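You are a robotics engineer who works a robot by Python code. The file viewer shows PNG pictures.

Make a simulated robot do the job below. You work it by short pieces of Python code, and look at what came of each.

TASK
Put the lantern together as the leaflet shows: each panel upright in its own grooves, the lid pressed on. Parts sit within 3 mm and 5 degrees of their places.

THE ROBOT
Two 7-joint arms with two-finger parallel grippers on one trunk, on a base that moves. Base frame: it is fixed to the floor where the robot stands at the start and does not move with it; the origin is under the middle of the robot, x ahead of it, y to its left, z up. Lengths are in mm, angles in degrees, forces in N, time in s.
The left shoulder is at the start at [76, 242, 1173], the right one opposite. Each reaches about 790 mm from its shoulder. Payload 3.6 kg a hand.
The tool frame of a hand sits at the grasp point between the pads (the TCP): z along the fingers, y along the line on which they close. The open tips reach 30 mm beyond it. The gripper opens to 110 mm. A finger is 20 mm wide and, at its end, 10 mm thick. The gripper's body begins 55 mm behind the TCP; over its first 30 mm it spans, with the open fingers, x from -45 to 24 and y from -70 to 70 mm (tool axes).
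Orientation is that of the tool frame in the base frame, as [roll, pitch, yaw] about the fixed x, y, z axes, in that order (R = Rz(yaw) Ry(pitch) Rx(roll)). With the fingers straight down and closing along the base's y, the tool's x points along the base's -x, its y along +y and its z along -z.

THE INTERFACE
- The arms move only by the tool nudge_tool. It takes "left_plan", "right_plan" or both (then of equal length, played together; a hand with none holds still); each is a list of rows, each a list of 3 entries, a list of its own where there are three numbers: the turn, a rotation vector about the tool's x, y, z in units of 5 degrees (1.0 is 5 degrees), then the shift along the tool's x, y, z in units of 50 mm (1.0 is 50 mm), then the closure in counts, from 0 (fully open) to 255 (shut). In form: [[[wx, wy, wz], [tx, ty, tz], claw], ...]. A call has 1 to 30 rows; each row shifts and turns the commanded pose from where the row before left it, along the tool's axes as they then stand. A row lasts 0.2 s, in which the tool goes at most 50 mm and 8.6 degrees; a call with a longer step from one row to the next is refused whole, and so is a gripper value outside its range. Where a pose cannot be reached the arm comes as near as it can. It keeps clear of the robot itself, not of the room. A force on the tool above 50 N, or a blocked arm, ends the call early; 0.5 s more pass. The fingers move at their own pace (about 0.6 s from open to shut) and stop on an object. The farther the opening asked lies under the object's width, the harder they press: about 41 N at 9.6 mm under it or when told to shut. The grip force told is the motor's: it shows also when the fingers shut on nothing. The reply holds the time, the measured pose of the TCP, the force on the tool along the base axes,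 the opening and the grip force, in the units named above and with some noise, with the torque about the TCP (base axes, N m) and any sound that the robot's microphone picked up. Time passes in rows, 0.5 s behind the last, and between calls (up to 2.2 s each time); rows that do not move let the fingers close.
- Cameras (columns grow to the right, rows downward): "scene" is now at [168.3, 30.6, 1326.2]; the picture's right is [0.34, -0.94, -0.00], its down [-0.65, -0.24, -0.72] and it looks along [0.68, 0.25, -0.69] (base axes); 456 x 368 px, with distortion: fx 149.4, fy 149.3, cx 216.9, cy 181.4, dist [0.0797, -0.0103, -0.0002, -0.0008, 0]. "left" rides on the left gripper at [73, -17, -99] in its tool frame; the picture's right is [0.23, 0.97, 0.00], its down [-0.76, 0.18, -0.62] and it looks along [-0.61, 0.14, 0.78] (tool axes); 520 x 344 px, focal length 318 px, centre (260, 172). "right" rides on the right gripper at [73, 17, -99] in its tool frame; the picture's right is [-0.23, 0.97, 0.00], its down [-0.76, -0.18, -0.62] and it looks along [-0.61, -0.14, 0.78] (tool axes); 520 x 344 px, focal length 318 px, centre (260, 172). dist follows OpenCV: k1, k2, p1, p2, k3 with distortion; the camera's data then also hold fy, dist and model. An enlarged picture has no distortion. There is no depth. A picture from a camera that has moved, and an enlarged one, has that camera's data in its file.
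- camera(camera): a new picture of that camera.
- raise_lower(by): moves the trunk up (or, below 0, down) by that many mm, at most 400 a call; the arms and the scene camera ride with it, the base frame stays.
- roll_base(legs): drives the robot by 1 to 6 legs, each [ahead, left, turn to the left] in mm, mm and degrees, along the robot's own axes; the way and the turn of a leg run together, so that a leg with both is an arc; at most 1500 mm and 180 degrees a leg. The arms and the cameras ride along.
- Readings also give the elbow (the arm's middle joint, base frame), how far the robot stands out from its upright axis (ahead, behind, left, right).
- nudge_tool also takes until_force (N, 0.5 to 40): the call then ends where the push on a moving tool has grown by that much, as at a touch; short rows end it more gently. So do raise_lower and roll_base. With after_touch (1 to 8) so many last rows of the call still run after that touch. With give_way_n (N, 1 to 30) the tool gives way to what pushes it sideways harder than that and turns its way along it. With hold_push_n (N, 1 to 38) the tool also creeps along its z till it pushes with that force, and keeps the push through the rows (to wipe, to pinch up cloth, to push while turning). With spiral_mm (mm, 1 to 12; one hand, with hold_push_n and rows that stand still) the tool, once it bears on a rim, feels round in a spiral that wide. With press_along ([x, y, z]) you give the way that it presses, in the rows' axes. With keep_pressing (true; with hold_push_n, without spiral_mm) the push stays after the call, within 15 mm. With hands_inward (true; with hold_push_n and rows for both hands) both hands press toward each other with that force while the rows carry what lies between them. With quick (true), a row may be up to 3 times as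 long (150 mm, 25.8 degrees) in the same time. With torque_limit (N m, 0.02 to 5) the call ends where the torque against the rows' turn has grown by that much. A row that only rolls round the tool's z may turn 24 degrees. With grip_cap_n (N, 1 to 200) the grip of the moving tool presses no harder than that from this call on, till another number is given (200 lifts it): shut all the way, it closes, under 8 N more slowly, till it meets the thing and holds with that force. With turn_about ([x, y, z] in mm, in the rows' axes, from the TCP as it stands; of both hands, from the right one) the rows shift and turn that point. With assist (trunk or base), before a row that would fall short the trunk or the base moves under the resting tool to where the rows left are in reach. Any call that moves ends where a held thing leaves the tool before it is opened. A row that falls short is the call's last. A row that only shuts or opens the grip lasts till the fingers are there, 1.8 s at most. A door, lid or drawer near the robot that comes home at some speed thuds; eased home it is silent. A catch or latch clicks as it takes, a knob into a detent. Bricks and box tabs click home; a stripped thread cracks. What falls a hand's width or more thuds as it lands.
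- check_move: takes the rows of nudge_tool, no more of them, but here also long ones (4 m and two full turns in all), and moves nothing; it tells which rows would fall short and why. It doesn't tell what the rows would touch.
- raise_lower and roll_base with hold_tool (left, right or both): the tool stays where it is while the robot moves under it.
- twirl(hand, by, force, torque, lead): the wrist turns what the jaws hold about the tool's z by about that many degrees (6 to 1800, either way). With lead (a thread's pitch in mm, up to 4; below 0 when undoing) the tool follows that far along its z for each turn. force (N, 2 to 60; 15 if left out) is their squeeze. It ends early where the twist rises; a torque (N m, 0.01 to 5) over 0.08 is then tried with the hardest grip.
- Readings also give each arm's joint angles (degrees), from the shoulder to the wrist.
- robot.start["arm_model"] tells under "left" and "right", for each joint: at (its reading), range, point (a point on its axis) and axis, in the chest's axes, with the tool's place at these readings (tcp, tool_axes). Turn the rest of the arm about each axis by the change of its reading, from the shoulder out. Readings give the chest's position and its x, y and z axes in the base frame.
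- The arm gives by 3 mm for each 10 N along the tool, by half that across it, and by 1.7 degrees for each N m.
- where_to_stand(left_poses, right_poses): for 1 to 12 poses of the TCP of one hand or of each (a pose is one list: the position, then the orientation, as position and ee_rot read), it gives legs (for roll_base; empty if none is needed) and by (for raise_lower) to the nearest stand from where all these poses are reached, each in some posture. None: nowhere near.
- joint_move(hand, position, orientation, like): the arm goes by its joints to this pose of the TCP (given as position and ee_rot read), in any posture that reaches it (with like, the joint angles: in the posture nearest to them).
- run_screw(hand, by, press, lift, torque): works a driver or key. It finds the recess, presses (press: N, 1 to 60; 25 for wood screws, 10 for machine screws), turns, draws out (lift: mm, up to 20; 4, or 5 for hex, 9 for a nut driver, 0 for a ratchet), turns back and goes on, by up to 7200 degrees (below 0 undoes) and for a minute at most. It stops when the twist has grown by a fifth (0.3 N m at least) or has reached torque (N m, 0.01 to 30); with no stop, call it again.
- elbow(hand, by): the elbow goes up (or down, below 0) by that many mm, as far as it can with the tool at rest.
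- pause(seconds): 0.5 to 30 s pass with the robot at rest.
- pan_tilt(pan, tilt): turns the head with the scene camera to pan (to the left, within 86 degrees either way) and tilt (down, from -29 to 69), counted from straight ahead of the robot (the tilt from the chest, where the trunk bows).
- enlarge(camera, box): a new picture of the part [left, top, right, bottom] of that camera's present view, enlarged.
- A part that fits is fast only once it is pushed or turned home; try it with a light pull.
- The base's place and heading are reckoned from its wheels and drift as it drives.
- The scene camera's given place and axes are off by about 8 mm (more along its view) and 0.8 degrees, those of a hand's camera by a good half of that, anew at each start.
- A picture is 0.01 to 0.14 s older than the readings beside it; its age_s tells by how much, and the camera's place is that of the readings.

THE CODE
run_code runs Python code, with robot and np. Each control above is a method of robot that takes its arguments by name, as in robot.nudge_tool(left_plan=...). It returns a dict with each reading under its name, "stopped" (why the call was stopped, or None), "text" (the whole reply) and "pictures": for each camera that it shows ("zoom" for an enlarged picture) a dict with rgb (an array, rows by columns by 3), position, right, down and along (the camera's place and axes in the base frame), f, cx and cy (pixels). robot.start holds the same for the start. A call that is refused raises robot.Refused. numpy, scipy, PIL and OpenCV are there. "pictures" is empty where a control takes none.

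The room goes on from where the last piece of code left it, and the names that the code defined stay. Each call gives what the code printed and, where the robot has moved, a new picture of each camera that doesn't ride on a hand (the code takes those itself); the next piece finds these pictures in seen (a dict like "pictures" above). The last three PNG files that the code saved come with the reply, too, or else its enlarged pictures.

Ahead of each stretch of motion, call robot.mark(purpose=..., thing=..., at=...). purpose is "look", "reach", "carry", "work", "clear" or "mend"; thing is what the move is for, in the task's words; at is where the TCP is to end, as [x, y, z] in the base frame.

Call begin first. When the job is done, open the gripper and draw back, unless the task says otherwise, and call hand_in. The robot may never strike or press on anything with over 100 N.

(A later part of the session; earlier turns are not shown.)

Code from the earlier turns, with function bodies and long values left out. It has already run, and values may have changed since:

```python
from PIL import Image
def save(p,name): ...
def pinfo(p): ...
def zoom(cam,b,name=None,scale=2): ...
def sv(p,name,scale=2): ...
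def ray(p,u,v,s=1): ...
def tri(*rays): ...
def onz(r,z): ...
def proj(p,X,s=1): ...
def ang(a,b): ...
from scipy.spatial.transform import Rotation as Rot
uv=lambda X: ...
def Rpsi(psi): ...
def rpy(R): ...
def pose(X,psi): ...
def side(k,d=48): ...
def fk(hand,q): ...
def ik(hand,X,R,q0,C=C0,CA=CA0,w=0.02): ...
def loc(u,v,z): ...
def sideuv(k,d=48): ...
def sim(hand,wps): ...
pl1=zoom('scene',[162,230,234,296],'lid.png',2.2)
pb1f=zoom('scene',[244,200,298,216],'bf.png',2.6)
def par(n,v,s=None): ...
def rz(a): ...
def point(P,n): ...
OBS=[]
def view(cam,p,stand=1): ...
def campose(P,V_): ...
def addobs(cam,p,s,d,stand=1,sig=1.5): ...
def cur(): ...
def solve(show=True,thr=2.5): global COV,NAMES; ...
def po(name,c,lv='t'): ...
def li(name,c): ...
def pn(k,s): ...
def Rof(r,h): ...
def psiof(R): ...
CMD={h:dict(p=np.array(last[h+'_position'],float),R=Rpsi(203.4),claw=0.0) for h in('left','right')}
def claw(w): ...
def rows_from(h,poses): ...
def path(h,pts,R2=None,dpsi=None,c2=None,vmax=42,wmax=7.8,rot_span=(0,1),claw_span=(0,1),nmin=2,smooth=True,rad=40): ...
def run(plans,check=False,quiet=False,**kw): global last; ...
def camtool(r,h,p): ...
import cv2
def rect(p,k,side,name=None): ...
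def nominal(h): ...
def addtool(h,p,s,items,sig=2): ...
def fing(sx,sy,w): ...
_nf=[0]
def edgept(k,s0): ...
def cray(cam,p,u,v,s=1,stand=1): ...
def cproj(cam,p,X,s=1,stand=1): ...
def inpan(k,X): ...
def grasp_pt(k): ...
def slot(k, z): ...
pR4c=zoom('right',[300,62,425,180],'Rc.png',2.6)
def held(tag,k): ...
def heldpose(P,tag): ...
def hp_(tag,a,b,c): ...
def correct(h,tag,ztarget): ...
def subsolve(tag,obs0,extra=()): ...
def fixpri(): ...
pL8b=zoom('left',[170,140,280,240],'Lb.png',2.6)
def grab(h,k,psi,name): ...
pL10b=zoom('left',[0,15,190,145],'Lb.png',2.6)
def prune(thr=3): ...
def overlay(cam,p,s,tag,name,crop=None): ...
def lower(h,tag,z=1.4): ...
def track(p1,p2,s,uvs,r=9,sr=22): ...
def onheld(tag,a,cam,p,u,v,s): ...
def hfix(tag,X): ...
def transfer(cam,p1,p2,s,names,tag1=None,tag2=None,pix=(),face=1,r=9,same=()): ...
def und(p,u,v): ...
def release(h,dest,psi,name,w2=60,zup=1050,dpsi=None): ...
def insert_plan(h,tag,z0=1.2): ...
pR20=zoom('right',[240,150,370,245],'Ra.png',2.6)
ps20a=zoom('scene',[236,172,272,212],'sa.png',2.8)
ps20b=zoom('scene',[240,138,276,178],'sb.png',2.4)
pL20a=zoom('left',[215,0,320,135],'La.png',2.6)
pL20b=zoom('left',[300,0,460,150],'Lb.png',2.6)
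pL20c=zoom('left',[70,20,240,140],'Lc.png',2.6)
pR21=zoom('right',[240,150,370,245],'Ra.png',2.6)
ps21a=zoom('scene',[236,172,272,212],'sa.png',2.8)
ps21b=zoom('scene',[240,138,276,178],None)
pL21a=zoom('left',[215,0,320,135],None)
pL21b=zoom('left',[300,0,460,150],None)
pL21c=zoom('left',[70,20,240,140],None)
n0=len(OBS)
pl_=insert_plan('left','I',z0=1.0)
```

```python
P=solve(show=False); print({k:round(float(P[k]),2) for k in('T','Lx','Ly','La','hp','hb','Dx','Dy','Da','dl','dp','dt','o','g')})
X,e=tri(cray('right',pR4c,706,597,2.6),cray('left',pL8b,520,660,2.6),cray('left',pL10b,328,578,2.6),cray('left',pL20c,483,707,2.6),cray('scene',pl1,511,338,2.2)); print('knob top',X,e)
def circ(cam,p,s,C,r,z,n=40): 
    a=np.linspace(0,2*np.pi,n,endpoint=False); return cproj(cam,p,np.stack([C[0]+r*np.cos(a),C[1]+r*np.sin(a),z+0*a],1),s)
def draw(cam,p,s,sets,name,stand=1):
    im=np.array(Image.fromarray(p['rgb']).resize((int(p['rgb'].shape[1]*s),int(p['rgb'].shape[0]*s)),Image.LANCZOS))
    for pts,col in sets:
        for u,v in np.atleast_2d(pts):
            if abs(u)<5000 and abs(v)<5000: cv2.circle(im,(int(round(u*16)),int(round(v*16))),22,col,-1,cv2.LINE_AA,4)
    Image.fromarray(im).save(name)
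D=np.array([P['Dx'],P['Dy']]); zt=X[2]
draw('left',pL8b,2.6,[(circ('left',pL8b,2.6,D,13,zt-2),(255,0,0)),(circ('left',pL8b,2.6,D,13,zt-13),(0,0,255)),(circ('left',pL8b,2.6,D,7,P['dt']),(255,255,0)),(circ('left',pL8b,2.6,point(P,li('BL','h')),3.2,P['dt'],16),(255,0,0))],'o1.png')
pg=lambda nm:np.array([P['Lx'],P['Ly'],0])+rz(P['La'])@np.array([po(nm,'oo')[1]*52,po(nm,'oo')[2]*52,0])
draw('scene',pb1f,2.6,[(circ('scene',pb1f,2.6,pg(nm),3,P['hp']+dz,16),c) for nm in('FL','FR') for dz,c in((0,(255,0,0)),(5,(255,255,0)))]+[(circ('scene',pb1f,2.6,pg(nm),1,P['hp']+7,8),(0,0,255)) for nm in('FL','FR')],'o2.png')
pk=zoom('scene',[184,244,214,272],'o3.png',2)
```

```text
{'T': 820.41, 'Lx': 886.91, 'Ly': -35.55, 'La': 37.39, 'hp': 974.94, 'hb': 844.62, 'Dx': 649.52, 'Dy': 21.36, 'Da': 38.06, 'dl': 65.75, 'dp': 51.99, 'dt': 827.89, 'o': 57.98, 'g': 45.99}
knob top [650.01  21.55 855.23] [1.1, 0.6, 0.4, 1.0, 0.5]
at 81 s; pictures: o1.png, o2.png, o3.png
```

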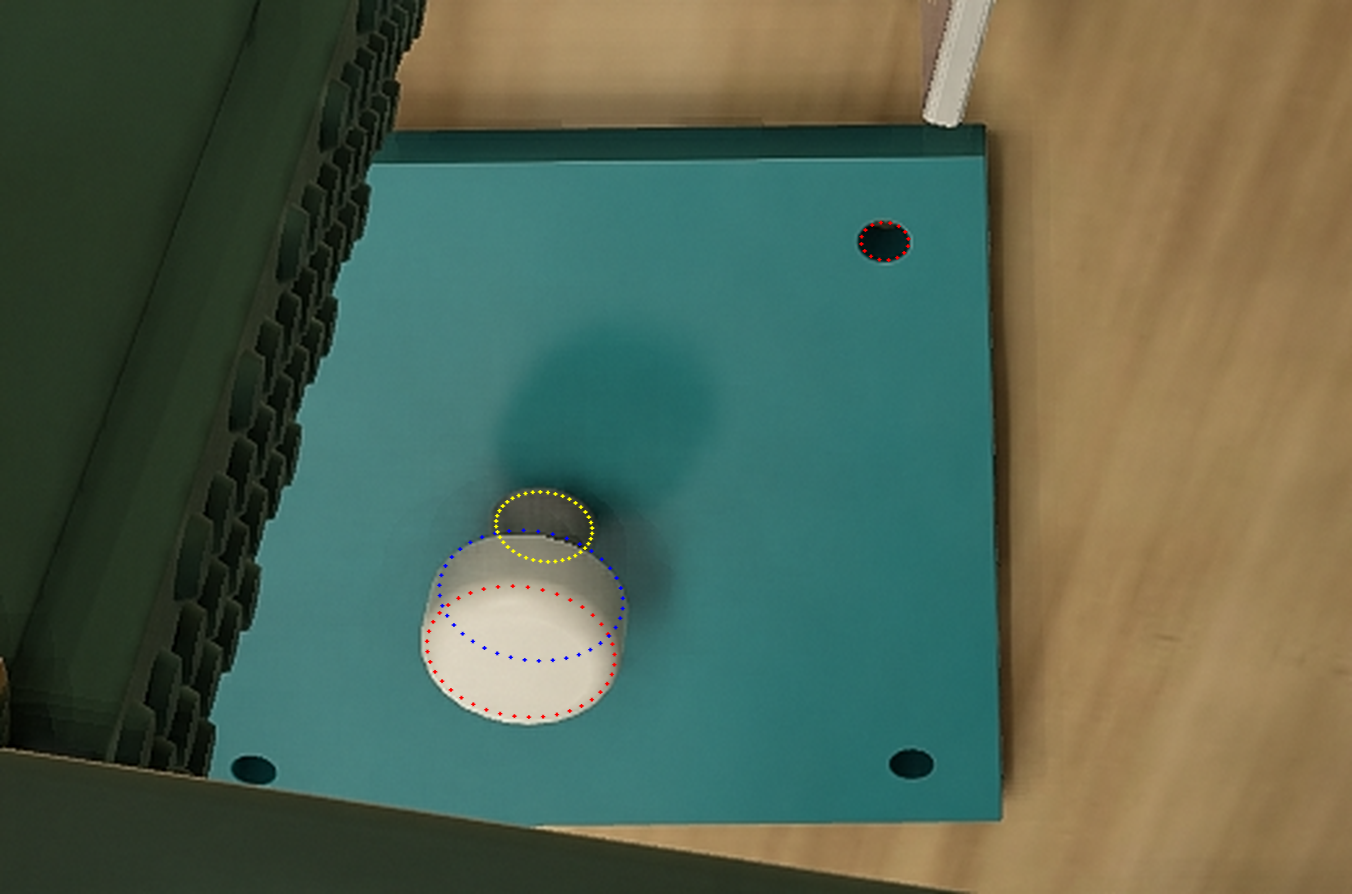

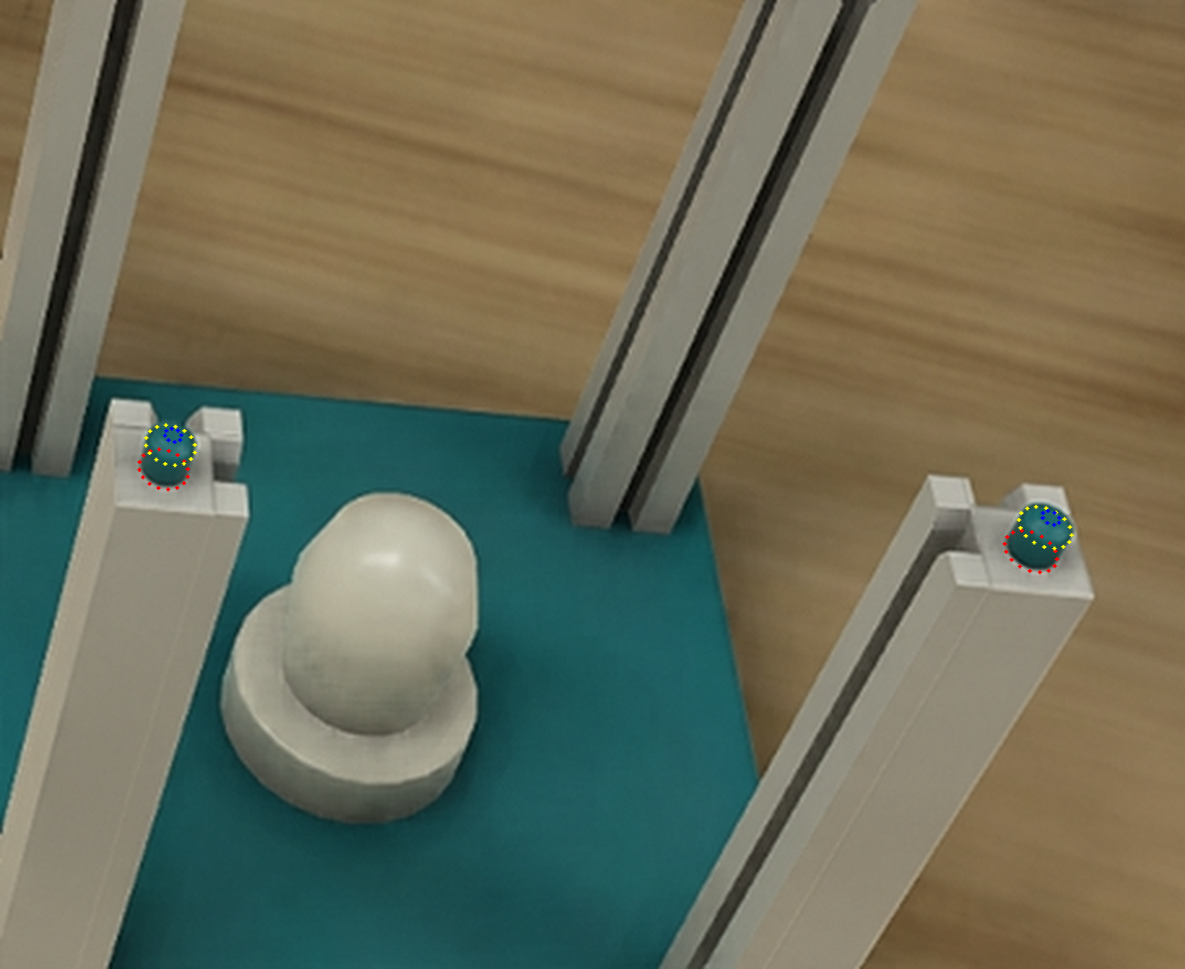

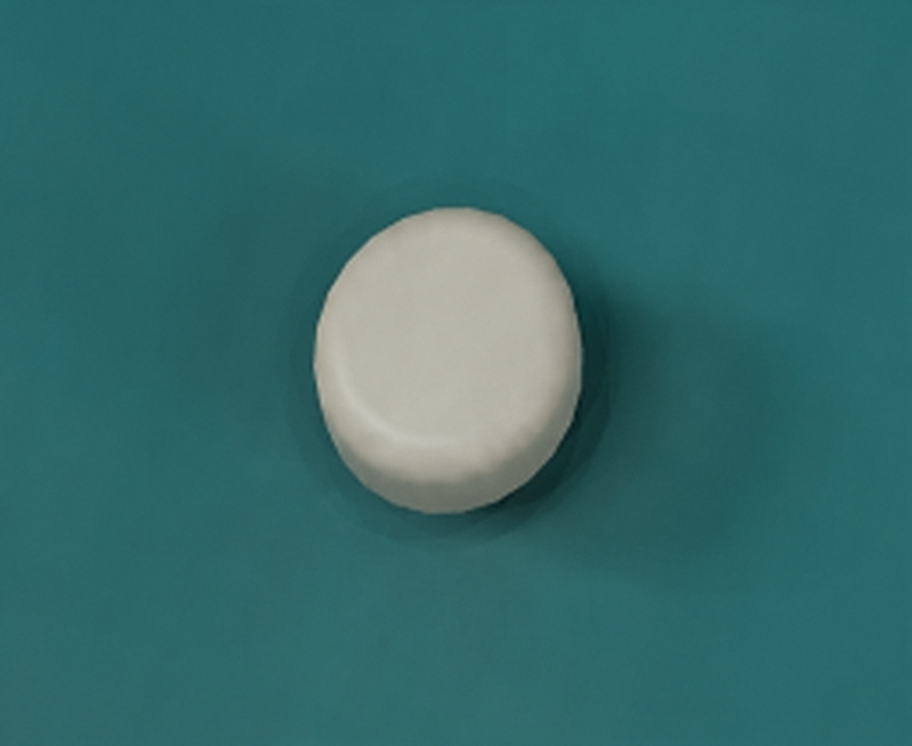

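```python
h='left'; p0=CMD[h]['p'].copy(); R0_=CMD[h]['R']
gl=np.array([P['Dx'],P['Dy'],862.5])
sv_=dict(CMD[h]); CMD[h]['claw']=claw(26)
pl_=path(h,[np.array([p0[0],p0[1],1048]),np.array([gl[0]+15,gl[1],1030]),np.array([gl[0],gl[1],930]),gl],Rpsi(P['Da']),c2=claw(52),rot_span=(0.2,0.8),claw_span=(0.2,0.6),rad=70,vmax=40)
CMD[h]=sv_
pl_=[(p0,R0_,claw(26))]+pl_
print(np.array([x[0] for x in pl_]))
r=run({h:pl_},check=True)
```

```text
[[ 857.92    5.11  980.32]
 [ 857.92    5.11  993.88]
 [ 856.42    5.24 1022.76]
 [ 825.09    7.87 1041.54]
 [ 786.57   11.11 1041.36]
 [ 748.13   14.34 1037.78]
 [ 709.94   17.53 1032.43]
 [ 675.63   20.23 1015.47]
 [ 657.48   21.35  982.14]
 [ 652.35   21.36  943.75]
 [ 649.66   21.36  905.11]
 [ 649.52   21.36  876.06]
 [ 649.52   21.36  862.5 ]]
13 rows: every row is in reach
at 81 s; pictures: scene
```

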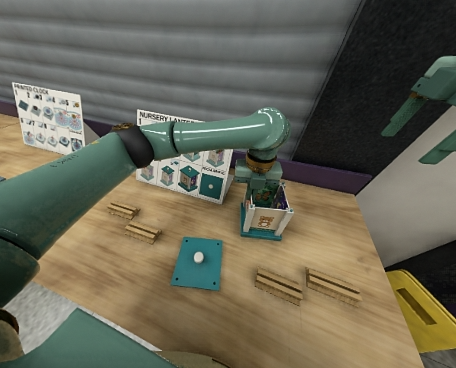

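```python
robot.mark(purpose='clear',thing='the pomegranate panel',at=[float(x) for x in pl_[4][0]])
Rg=pl_[-1][1]
pl2=pl_[:-2]+[(gl+[0,0,18],Rg,claw(52)),(gl+[0,0,5],Rg,claw(50)),(gl,Rg,claw(46)),(gl,Rg,claw(32)),(gl,Rg,255)]
robot.mark(purpose='reach',thing='the lid',at=[float(x) for x in gl])
r=run({'left':pl2})
L23=robot.camera(camera='left')['pictures']['left']; sv(L23,'L23.png',2.4)
ps23=zoom('scene',[230,174,304,246],'sa.png',2.6)
pR23=zoom('right',[240,150,370,245],'Ra.png',2.6)
```

```text
left rows 16 pos [649.3, 20.6, 860.1] psi 37.70 err [-0.22 -0.76 -2.4 ] [-0.02 -0.14 -0.36] F [0.1, -0.8, -0.5] Tq [0.09, -0.01, -0.06] w 26.3 gf 41.3 q [72.4, 40.5, -91.1, 136.3, 99.2, -112.2, -33.5]
t 85.4 stopped: None chest [475.0, -199.3, 1173.5]
["left joints allow a turn about the tool's z of: [140.0, -200.0]"]
at 85 s; pictures: scene, L23.png, sa.png, Ra.png
```

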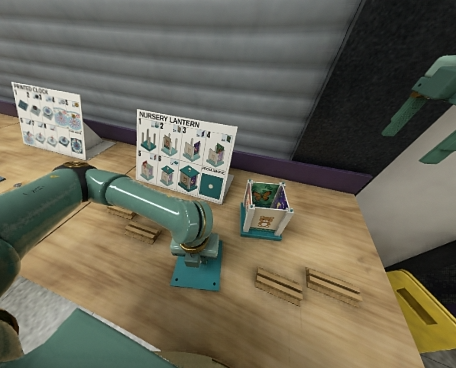

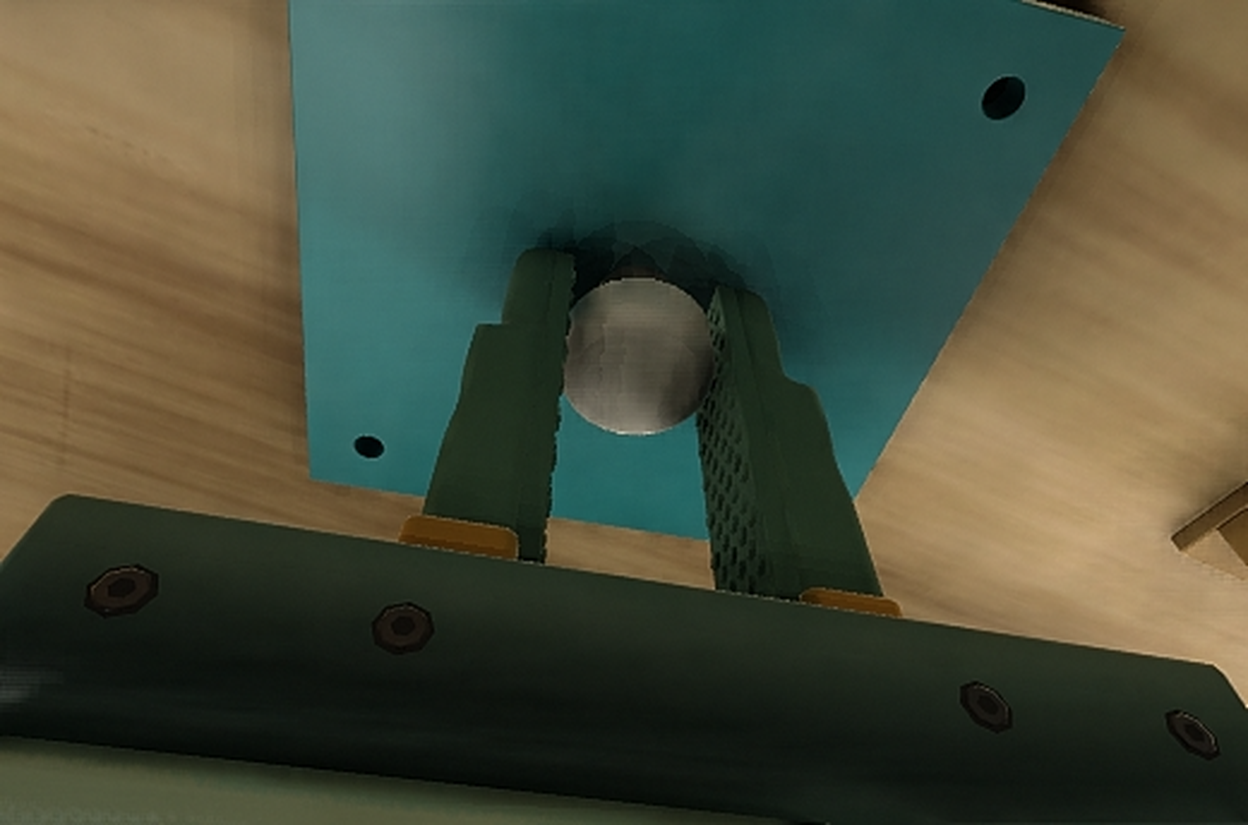

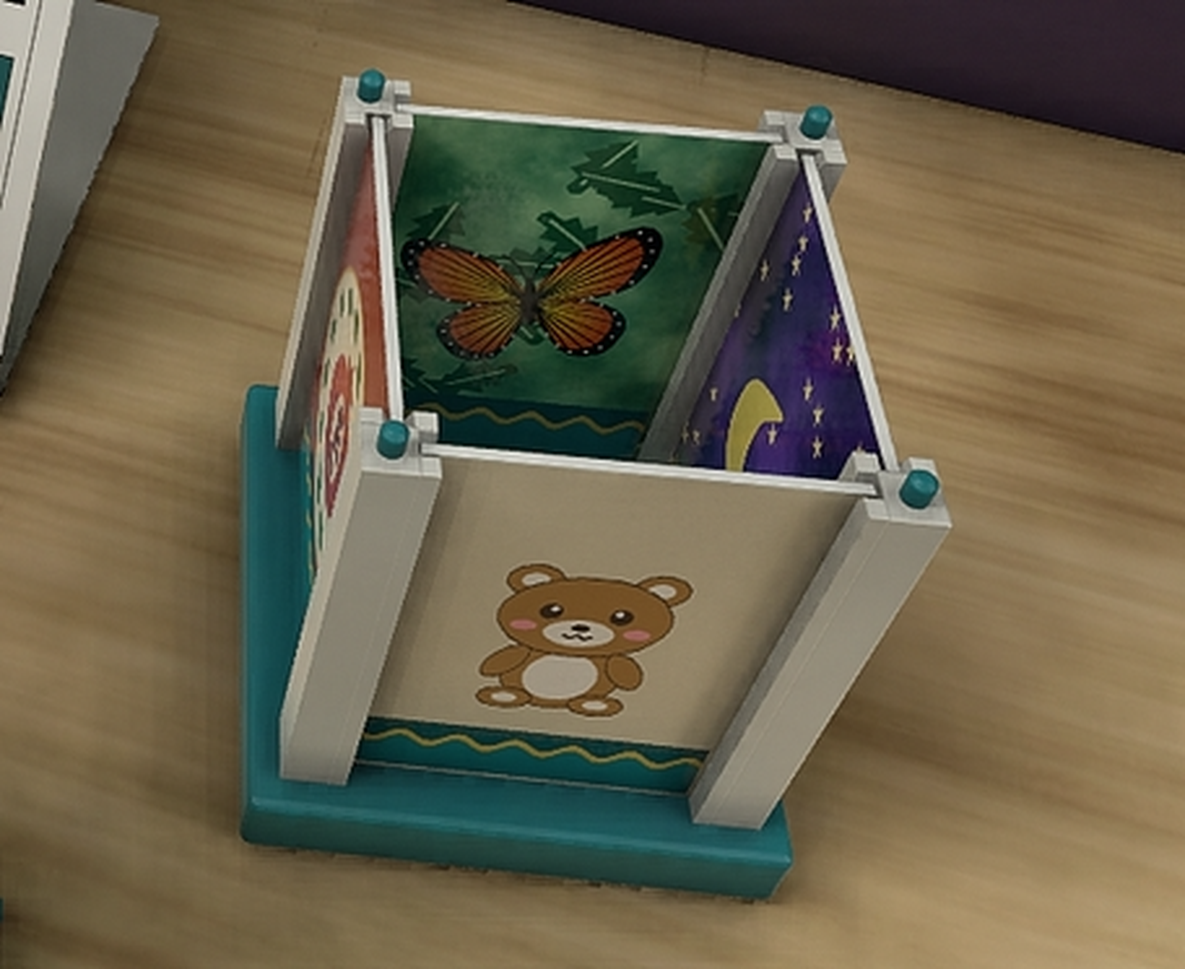

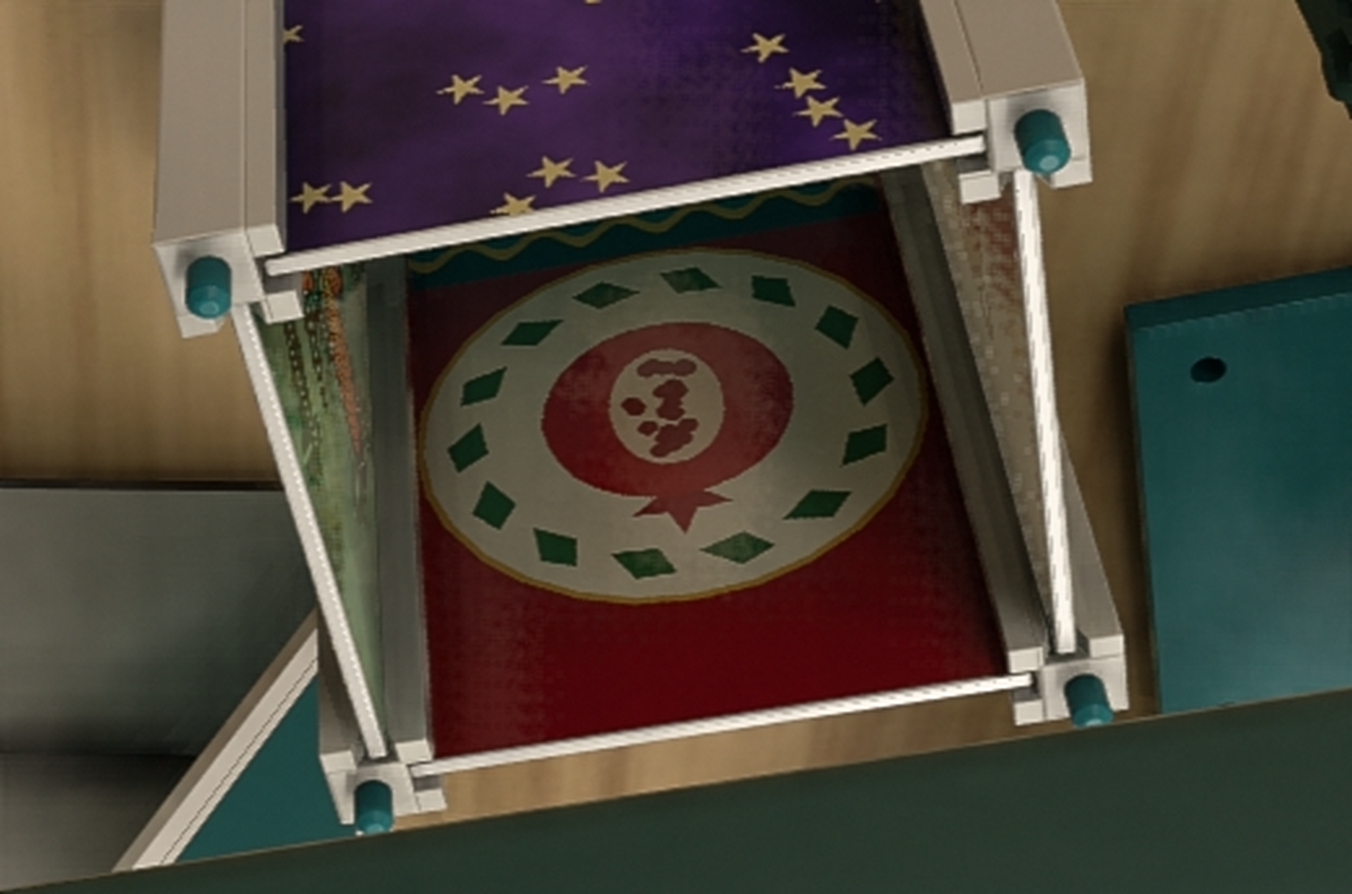

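```python
g=CMD['left']['p']; hl=g[2]-P['T']-1
hov=np.array([P['Lx'],P['Ly'],P['hp']+11+hl]); print(hov)
pl_=path('left',[np.array([g[0],g[1],1052]),np.array([hov[0],hov[1],1052]),hov],Rpsi(P['La']),rot_span=(0.2,0.8),vmax=36,rad=70)
print(np.array([x[0] for x in pl_]))
r=run({'left':pl_},check=True)
if 'every row' in r['text']:
    robot.mark(purpose='carry',thing='the lid',at=[float(hov[0]),float(hov[1]),float(P['hp']+hl)])
    r=run({'left':pl_})
    L24=robot.camera(camera='left')['pictures']['left']; sv(L24,'L24.png',2.4)
    ps24=zoom('scene',[230,168,304,240],'sa.png',2.8)
    pR24=zoom('right',[230,90,380,250],'Ra.png',2.8)
```

```text
[ 886.91  -35.55 1027.03]
[[ 649.52   21.36  874.64]
 [ 649.52   21.36  900.67]
 [ 649.52   21.36  935.37]
 [ 649.52   21.36  970.07]
 [ 651.69   20.84 1004.63]
 [ 667.16   17.13 1034.85]
 [ 696.94   10.   1049.99]
 [ 730.56    1.93 1052.  ]
 [ 764.31   -6.16 1052.  ]
 [ 798.05  -14.25 1052.  ]
 [ 831.79  -22.33 1051.86]
 [ 865.44  -30.4  1049.57]
 [ 886.91  -35.55 1039.17]
 [ 886.91  -35.55 1027.03]]
14 rows: every row is in reach
left rows 14 pos [885.2, -36.2, 1025.8] psi 37.30 err [-1.71 -0.65 -1.23] [ 0.02 -0.36 -0.09] F [-0.4, 0.5, -1.2] Tq [0.01, -0.01, 0.0] w 26.3 gf 40.9 q [97.4, 7.2, -79.4, 81.6, 129.7, -124.0, -49.1]
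t 88.6 stopped: None chest [475.0, -198.1, 1175.3]
["left joints allow a turn about the tool's z of: [150.0, -260.0]"]
at 89 s; pictures: scene, L24.png, sa.png, Ra.png
```

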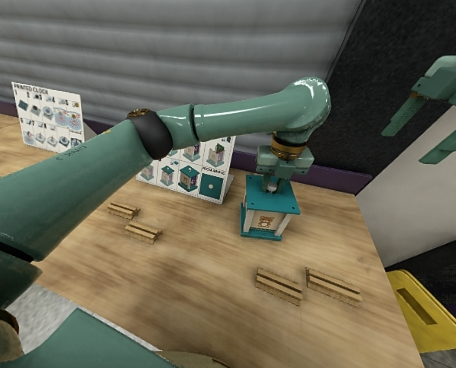

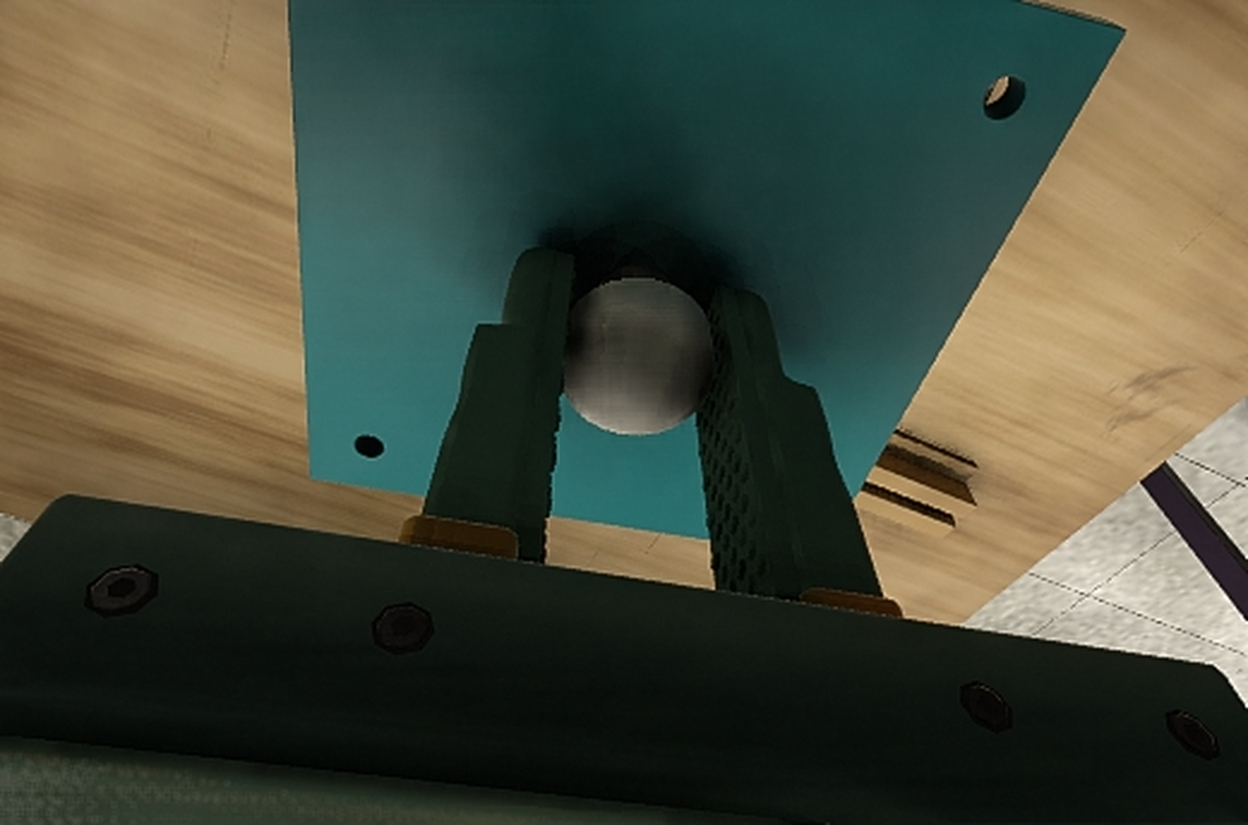

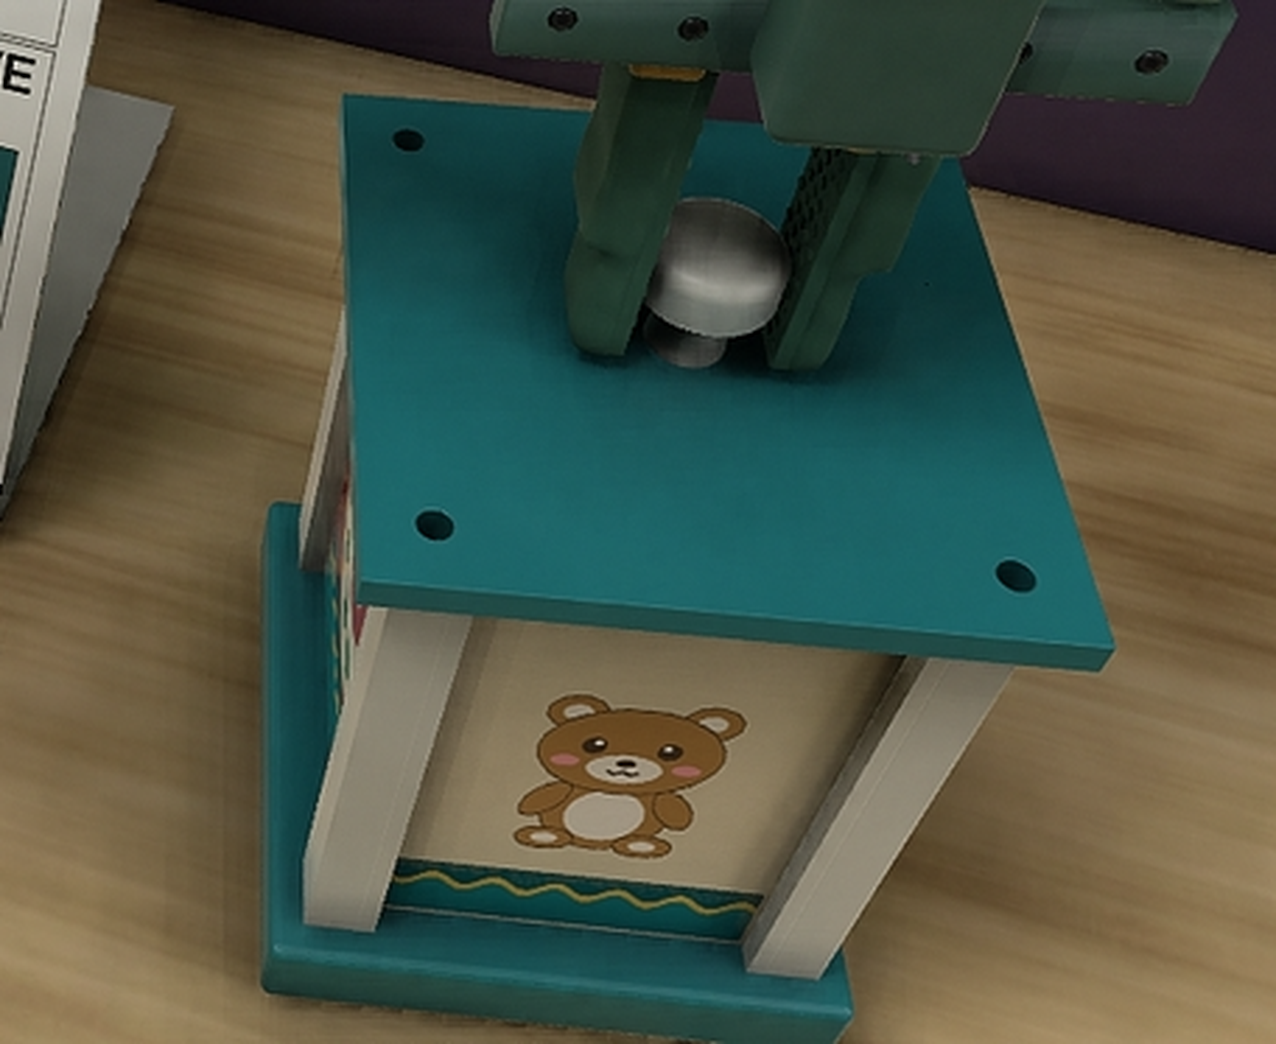

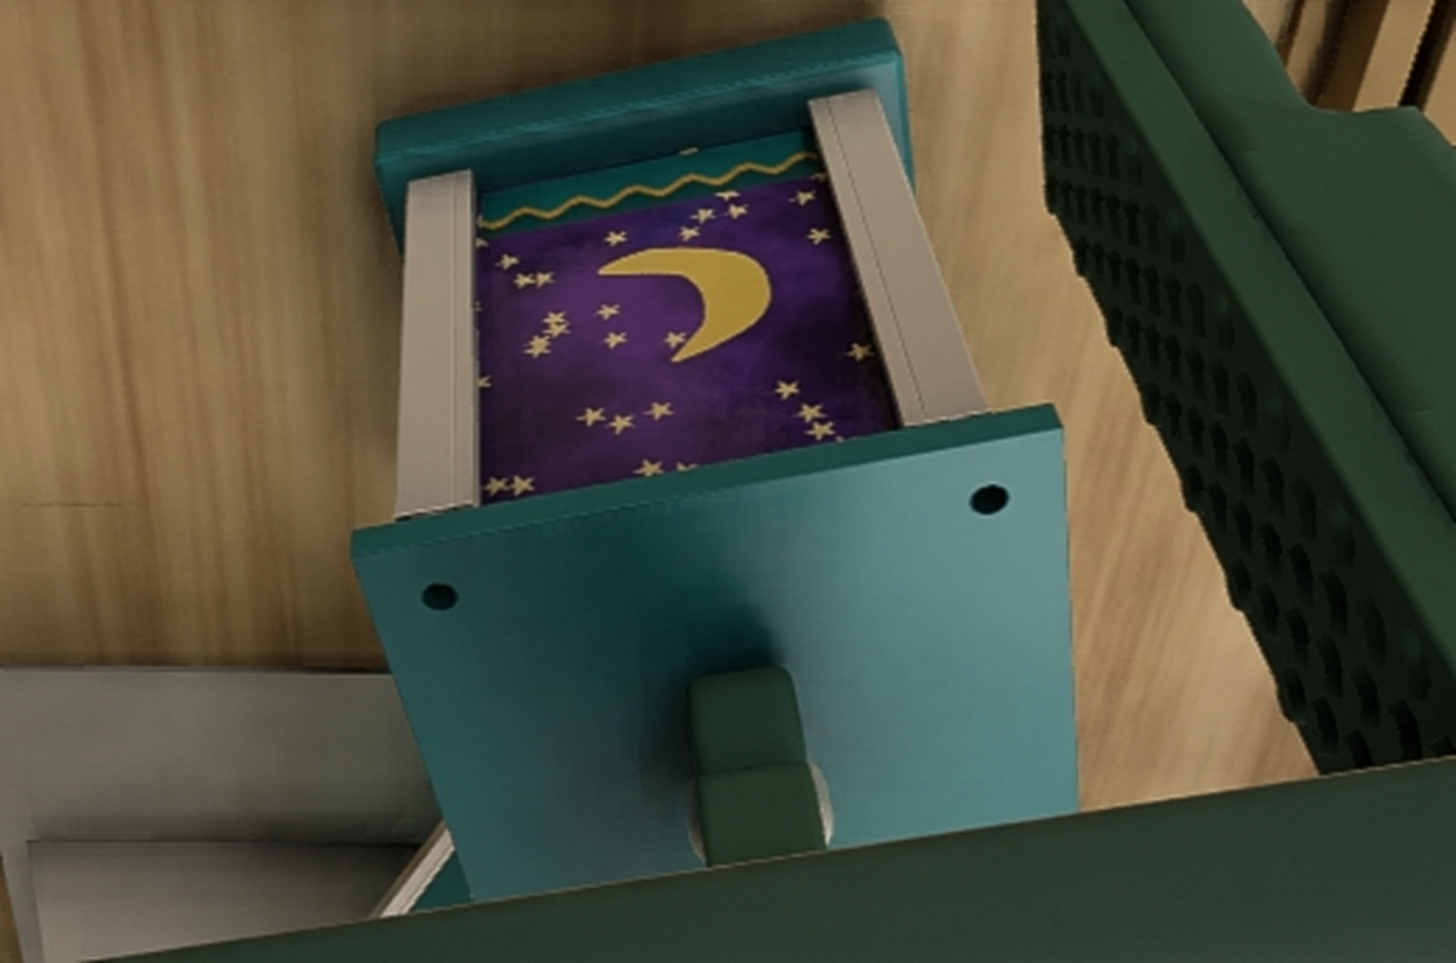

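```python
def heldlid(tag):
    for n,v,s in (('x',0,10),('y',0,10),('z',11,10),('rx',0,2),('ry',0,2),('rz',0,2)): par(f'{tag}_{n}',v,s)
def lidpose(P,tag):
    Q=rz(P['La']); return np.array([P['Lx'],P['Ly'],P['hp']])+Q@np.array([P[tag+'_x'],P[tag+'_y'],P[tag+'_z']]), Q@Rot.from_rotvec(np.radians([P[tag+'_rx'],P[tag+'_ry'],P[tag+'_rz']])).as_matrix()
def lp_(tag,nm,c):
    sx={'F':-1,'B':1}[nm[0]]; sy={'L':1,'R':-1}[nm[1]]
    def f(P):
        o,R=lidpose(P,tag); d=P['dp'] if c=='h' else P['dl']
        return o+R@np.array([sx*d,sy*d,0 if c=='b' else P['dt']-P['T']])
    return ('fn',f,f'{tag}{nm}{c}')
def postedge(nm,c,z0):
    _nf[0]+=1; nz=f'v_e{_nf[0]}'; par(nz,z0,100)
    def f(P):
        X=point(P,po(nm,c)); X[2]=P[nz]; return X
    return ('fn',f,f'edge{nm}{c}')
n0=len(OBS); NF0=_nf[0]; heldlid('J')
addobs('scene',ps24,2.8,[(lp_('J','FL','c'),(358,580)),(lp_('J','FR','c'),(1114,650)),(lp_('J','BL','c'),(343,94)),(lp_('J','FR','b'),(1099,670)),(lp_('J','FL','h'),(434,525)),(lp_('J','FR','h'),(1016,576)),(lp_('J','BL','h'),(408,139)),
 (po('FL','oo','b'),(304,926)),(po('FL','oi','b'),(376,931)),(po('FR','oi','b'),(747,972)),(po('FR','oo','b'),(822,979)),(po('BL','io','b'),(300,569)),(postedge('FR','oo',960),(1011,668)),(postedge('FL','oi',960),(473,618))])
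addobs('right',pR24,2.8,[(lp_('J','BR','c'),(354,559)),(lp_('J','FR','c'),(1063,429)),(lp_('J','BR','b'),(352,530)),(lp_('J','FR','b'),(1053,403)),(lp_('J','BR','h'),(440,596)),(lp_('J','FR','h'),(989,499)),
 (po('BR','oo','b'),(408,183)),(po('BR','io','b'),(470,169)),(po('FR','io','b'),(807,100)),(po('FR','oo','b'),(875,88)),(po('BR','oo'),(394,517)),(postedge('FR','oo',970),(987,409))])
addobs('left',L24,2.4,[(lp_('J','BR','c'),(1127,30)),(lp_('J','BR','h'),(1004,97)),(lp_('J','FL','h'),(369,446)),(lp_('J','FL','c'),(310,478))])
fixpri(); P=subsolve('J',n0)
```

```text
rms 0.67
  big v27 scene edgeFRoo [2.04 1.01]
J_x=-2.01±0.19; J_y=0.84±0.19; J_z=10.15±0.30; J_rx=-0.15±0.18; J_ry=-0.44±0.15; J_rz=0.06±0.09; v27_t0=0.34±0.52; v27_r0=0.02±0.06; v27_t1=0.24±0.54; v27_r1=-0.02±0.06; v27_t2=0.28±0.51; v27_r2=0.05±0.07; v28_t0=-0.71±0.55; v28_r0=-0.06±0.07; v28_t1=0.31±0.50; v28_r1=-0.09±0.07; v28_t2=-0.11±0.49; v28_r2=0.04±0.08; v29_t0=0.32±0.38; v29_r0=-0.05±0.10; v29_t1=1.45±0.42; v29_r1=0.00±0.09; v29_t2=0.59±0.34; v29_r2=0.05±0.10
at 89 s; pictures: none, as the robot has not moved
```

```python
def lidcorrect(tag,z):
    Pc=cur(); o,R=lidpose(Pc,tag); dR=rz(Pc['La'])@R.T
    return np.array([Pc['Lx'],Pc['Ly'],Pc['hp']+z])+dR@(CMD['left']['p']-o), dR@CMD['left']['R']
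p2,R2=lidcorrect('J',0); print(p2-CMD['left']['p'])
pl_=[(p2+[0,0,z],R2,255) for z in (9,8,6.8,5.6,4.4,3.2,2,0.8,-0.4)]
r=run({'left':pl_},until_force=8)
ps25=zoom('scene',[230,168,304,240],'sa.png',2.8)
pR25=zoom('right',[230,90,380,250],'Ra.png',2.8)
pL25=zoom('left',[380,0,480,70],'La.png',2)
```

```text
[  2.43   0.66 -10.17]
left rows 9 pos [887.0, -34.8, 1018.1] psi 37.10 err [-2.35  0.09  1.64] [-0.05 -0.34 -0.23] F [0.2, 0.9, 3.3] Tq [0.09, 0.04, -0.01] w 26.3 gf 41.1 q [96.3, 6.8, -79.4, 80.5, 128.8, -123.7, -50.1]
t 90.8 stopped: None chest [474.7, -198.3, 1175.4]
["left joints allow a turn about the tool's z of: [140.0, -260.0]"]
at 91 s; pictures: scene, sa.png, Ra.png, La.png
```

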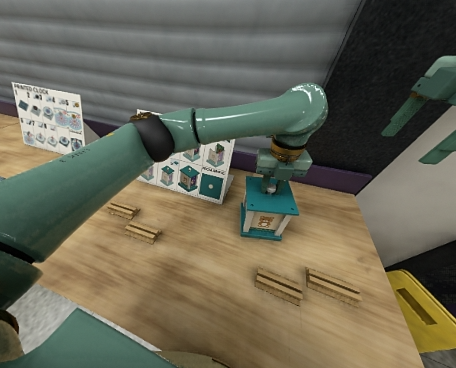

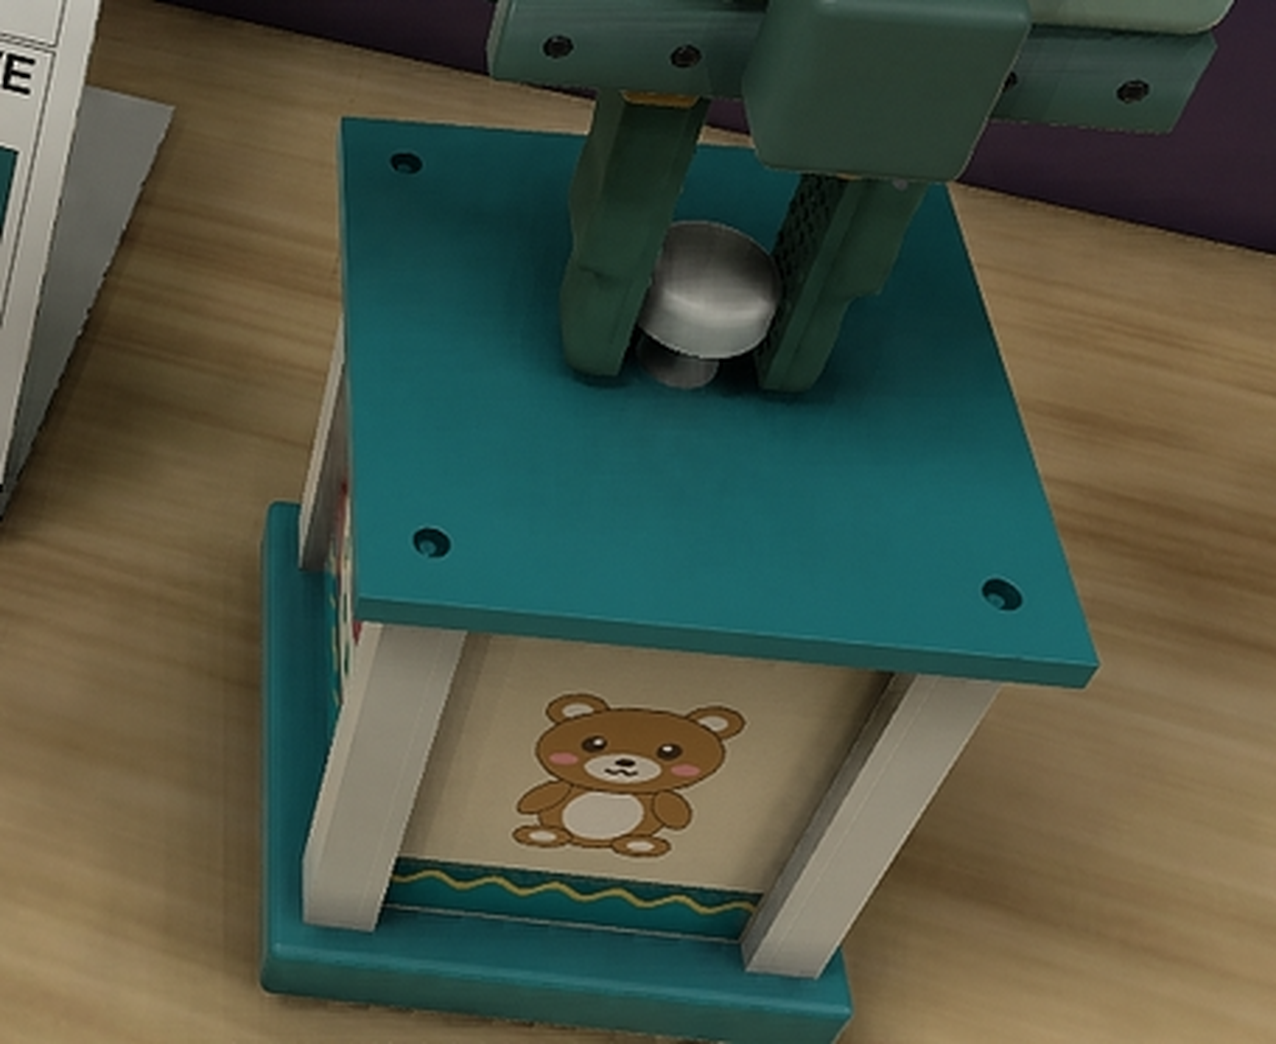

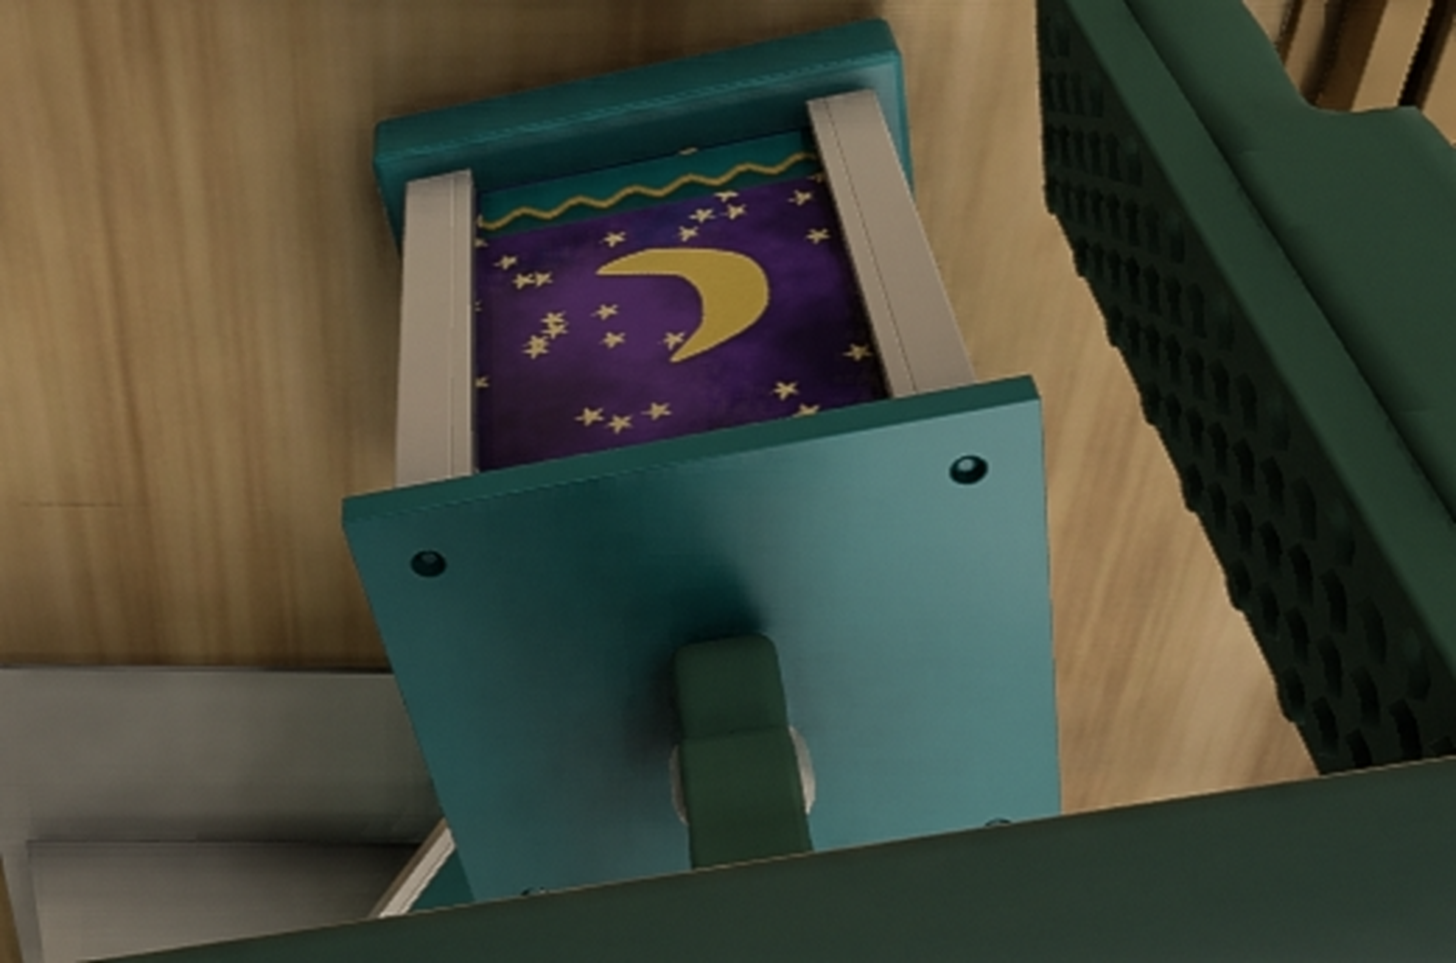

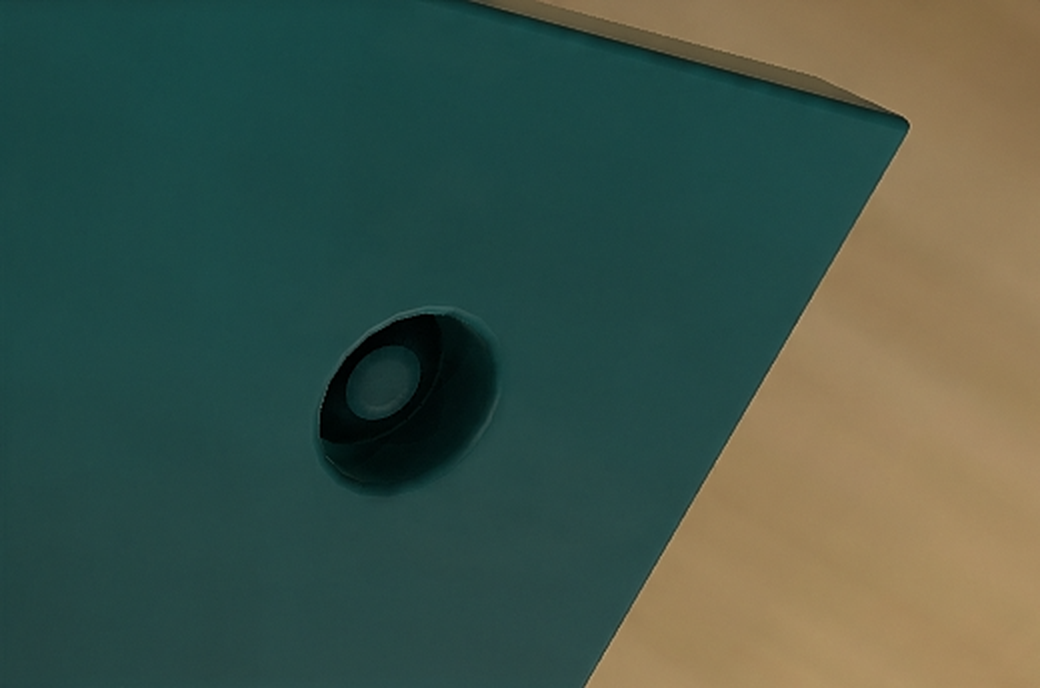

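```python
p0=CMD['left']['p'].copy(); R0_=CMD['left']['R']
robot.mark(purpose='work',thing='the lid',at=[float(p0[0]),float(p0[1]),1015.5])
pl_=[(p0-[0,0,z],R0_,255) for z in (1.5,3,4.5,6,7.5,8.7,9.7,10.5,10.5,10.5)]
r=run({'left':pl_},until_force=32)
print(r['text'])
ps26=zoom('scene',[230,168,304,240],'sa.png',2.8)
pR26=zoom('right',[230,90,380,250],'Ra.png',2.8)
pL26=zoom('left',[380,0,480,70],'La.png',2)
```

```text
left rows 10 pos [886.6, -35.1, 1017.7] psi 37.00 err [-2.75 -0.21 11.74] [ 0.09 -0.86 -0.33] F [-0.8, 4.2, 22.8] Tq [0.11, 0.03, -0.06] w 26.3 gf 41.1 q [95.9, 6.9, -79.3, 80.7, 127.9, -123.4, -50.4]
t 93.0 stopped: None chest [474.0, -198.5, 1176.3]
["left joints allow a turn about the tool's z of: [140.0, -260.0]", 'heard: snap']
time: 93.0
left_position: [886.6, -35.1, 1017.7]
left_ee_rot: [179.7, -0.3, 37.0]
left_wrist_force: [-0.8, 4.2, 22.8]
left_mean force: [0.21, 2.46, 23.44]
left_ft_torque: [0.11, 0.03, -0.06]
left_gripper_width: 26.3
left_finger_force: 41.1
left_joint angles: [95.9, 6.9, -79.3, 80.7, 127.9, -123.4, -50.4]
left_elbow: [682.3, 162.2, 1161.1]
right_position: [1028.4, -204.5, 1171.7]
right_ee_rot: [180.0, 0.3, -52.4]
right_wrist_force: [-0.8, 0.4, -0.3]
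right_mean force: [0.24, 0.39, -0.22]
right_ft_torque: [0.01, -0.04, 0.02]
right_gripper_width: 90.0
right_finger_force: 0.0
right_joint angles: [126.3, 31.8, -100.9, 71.0, -113.4, 125.7, 70.7]
right_elbow: [876.3, -442.5, 1295.0]
left joints allow a turn about the tool's z of: [140.0, -260.0]
trunk travel left (down, up): [-288.0, 475.0]
robot x, y, heading: [421.4, -222.9, 23.4]
stands out: [624.0, 299.0, 316.0, 453.0]
chest position: [474.0, -198.5, 1176.3]
chest axes: [[0.9063, 0.3923, -0.1571], [-0.3973, 0.9177, -0.0003], [0.144, 0.0627, 0.9876]]
head pan, tilt: [20.0, 43.8]
heard: snap
at 93 s; pictures: scene, sa.png, Ra.png, La.png
```

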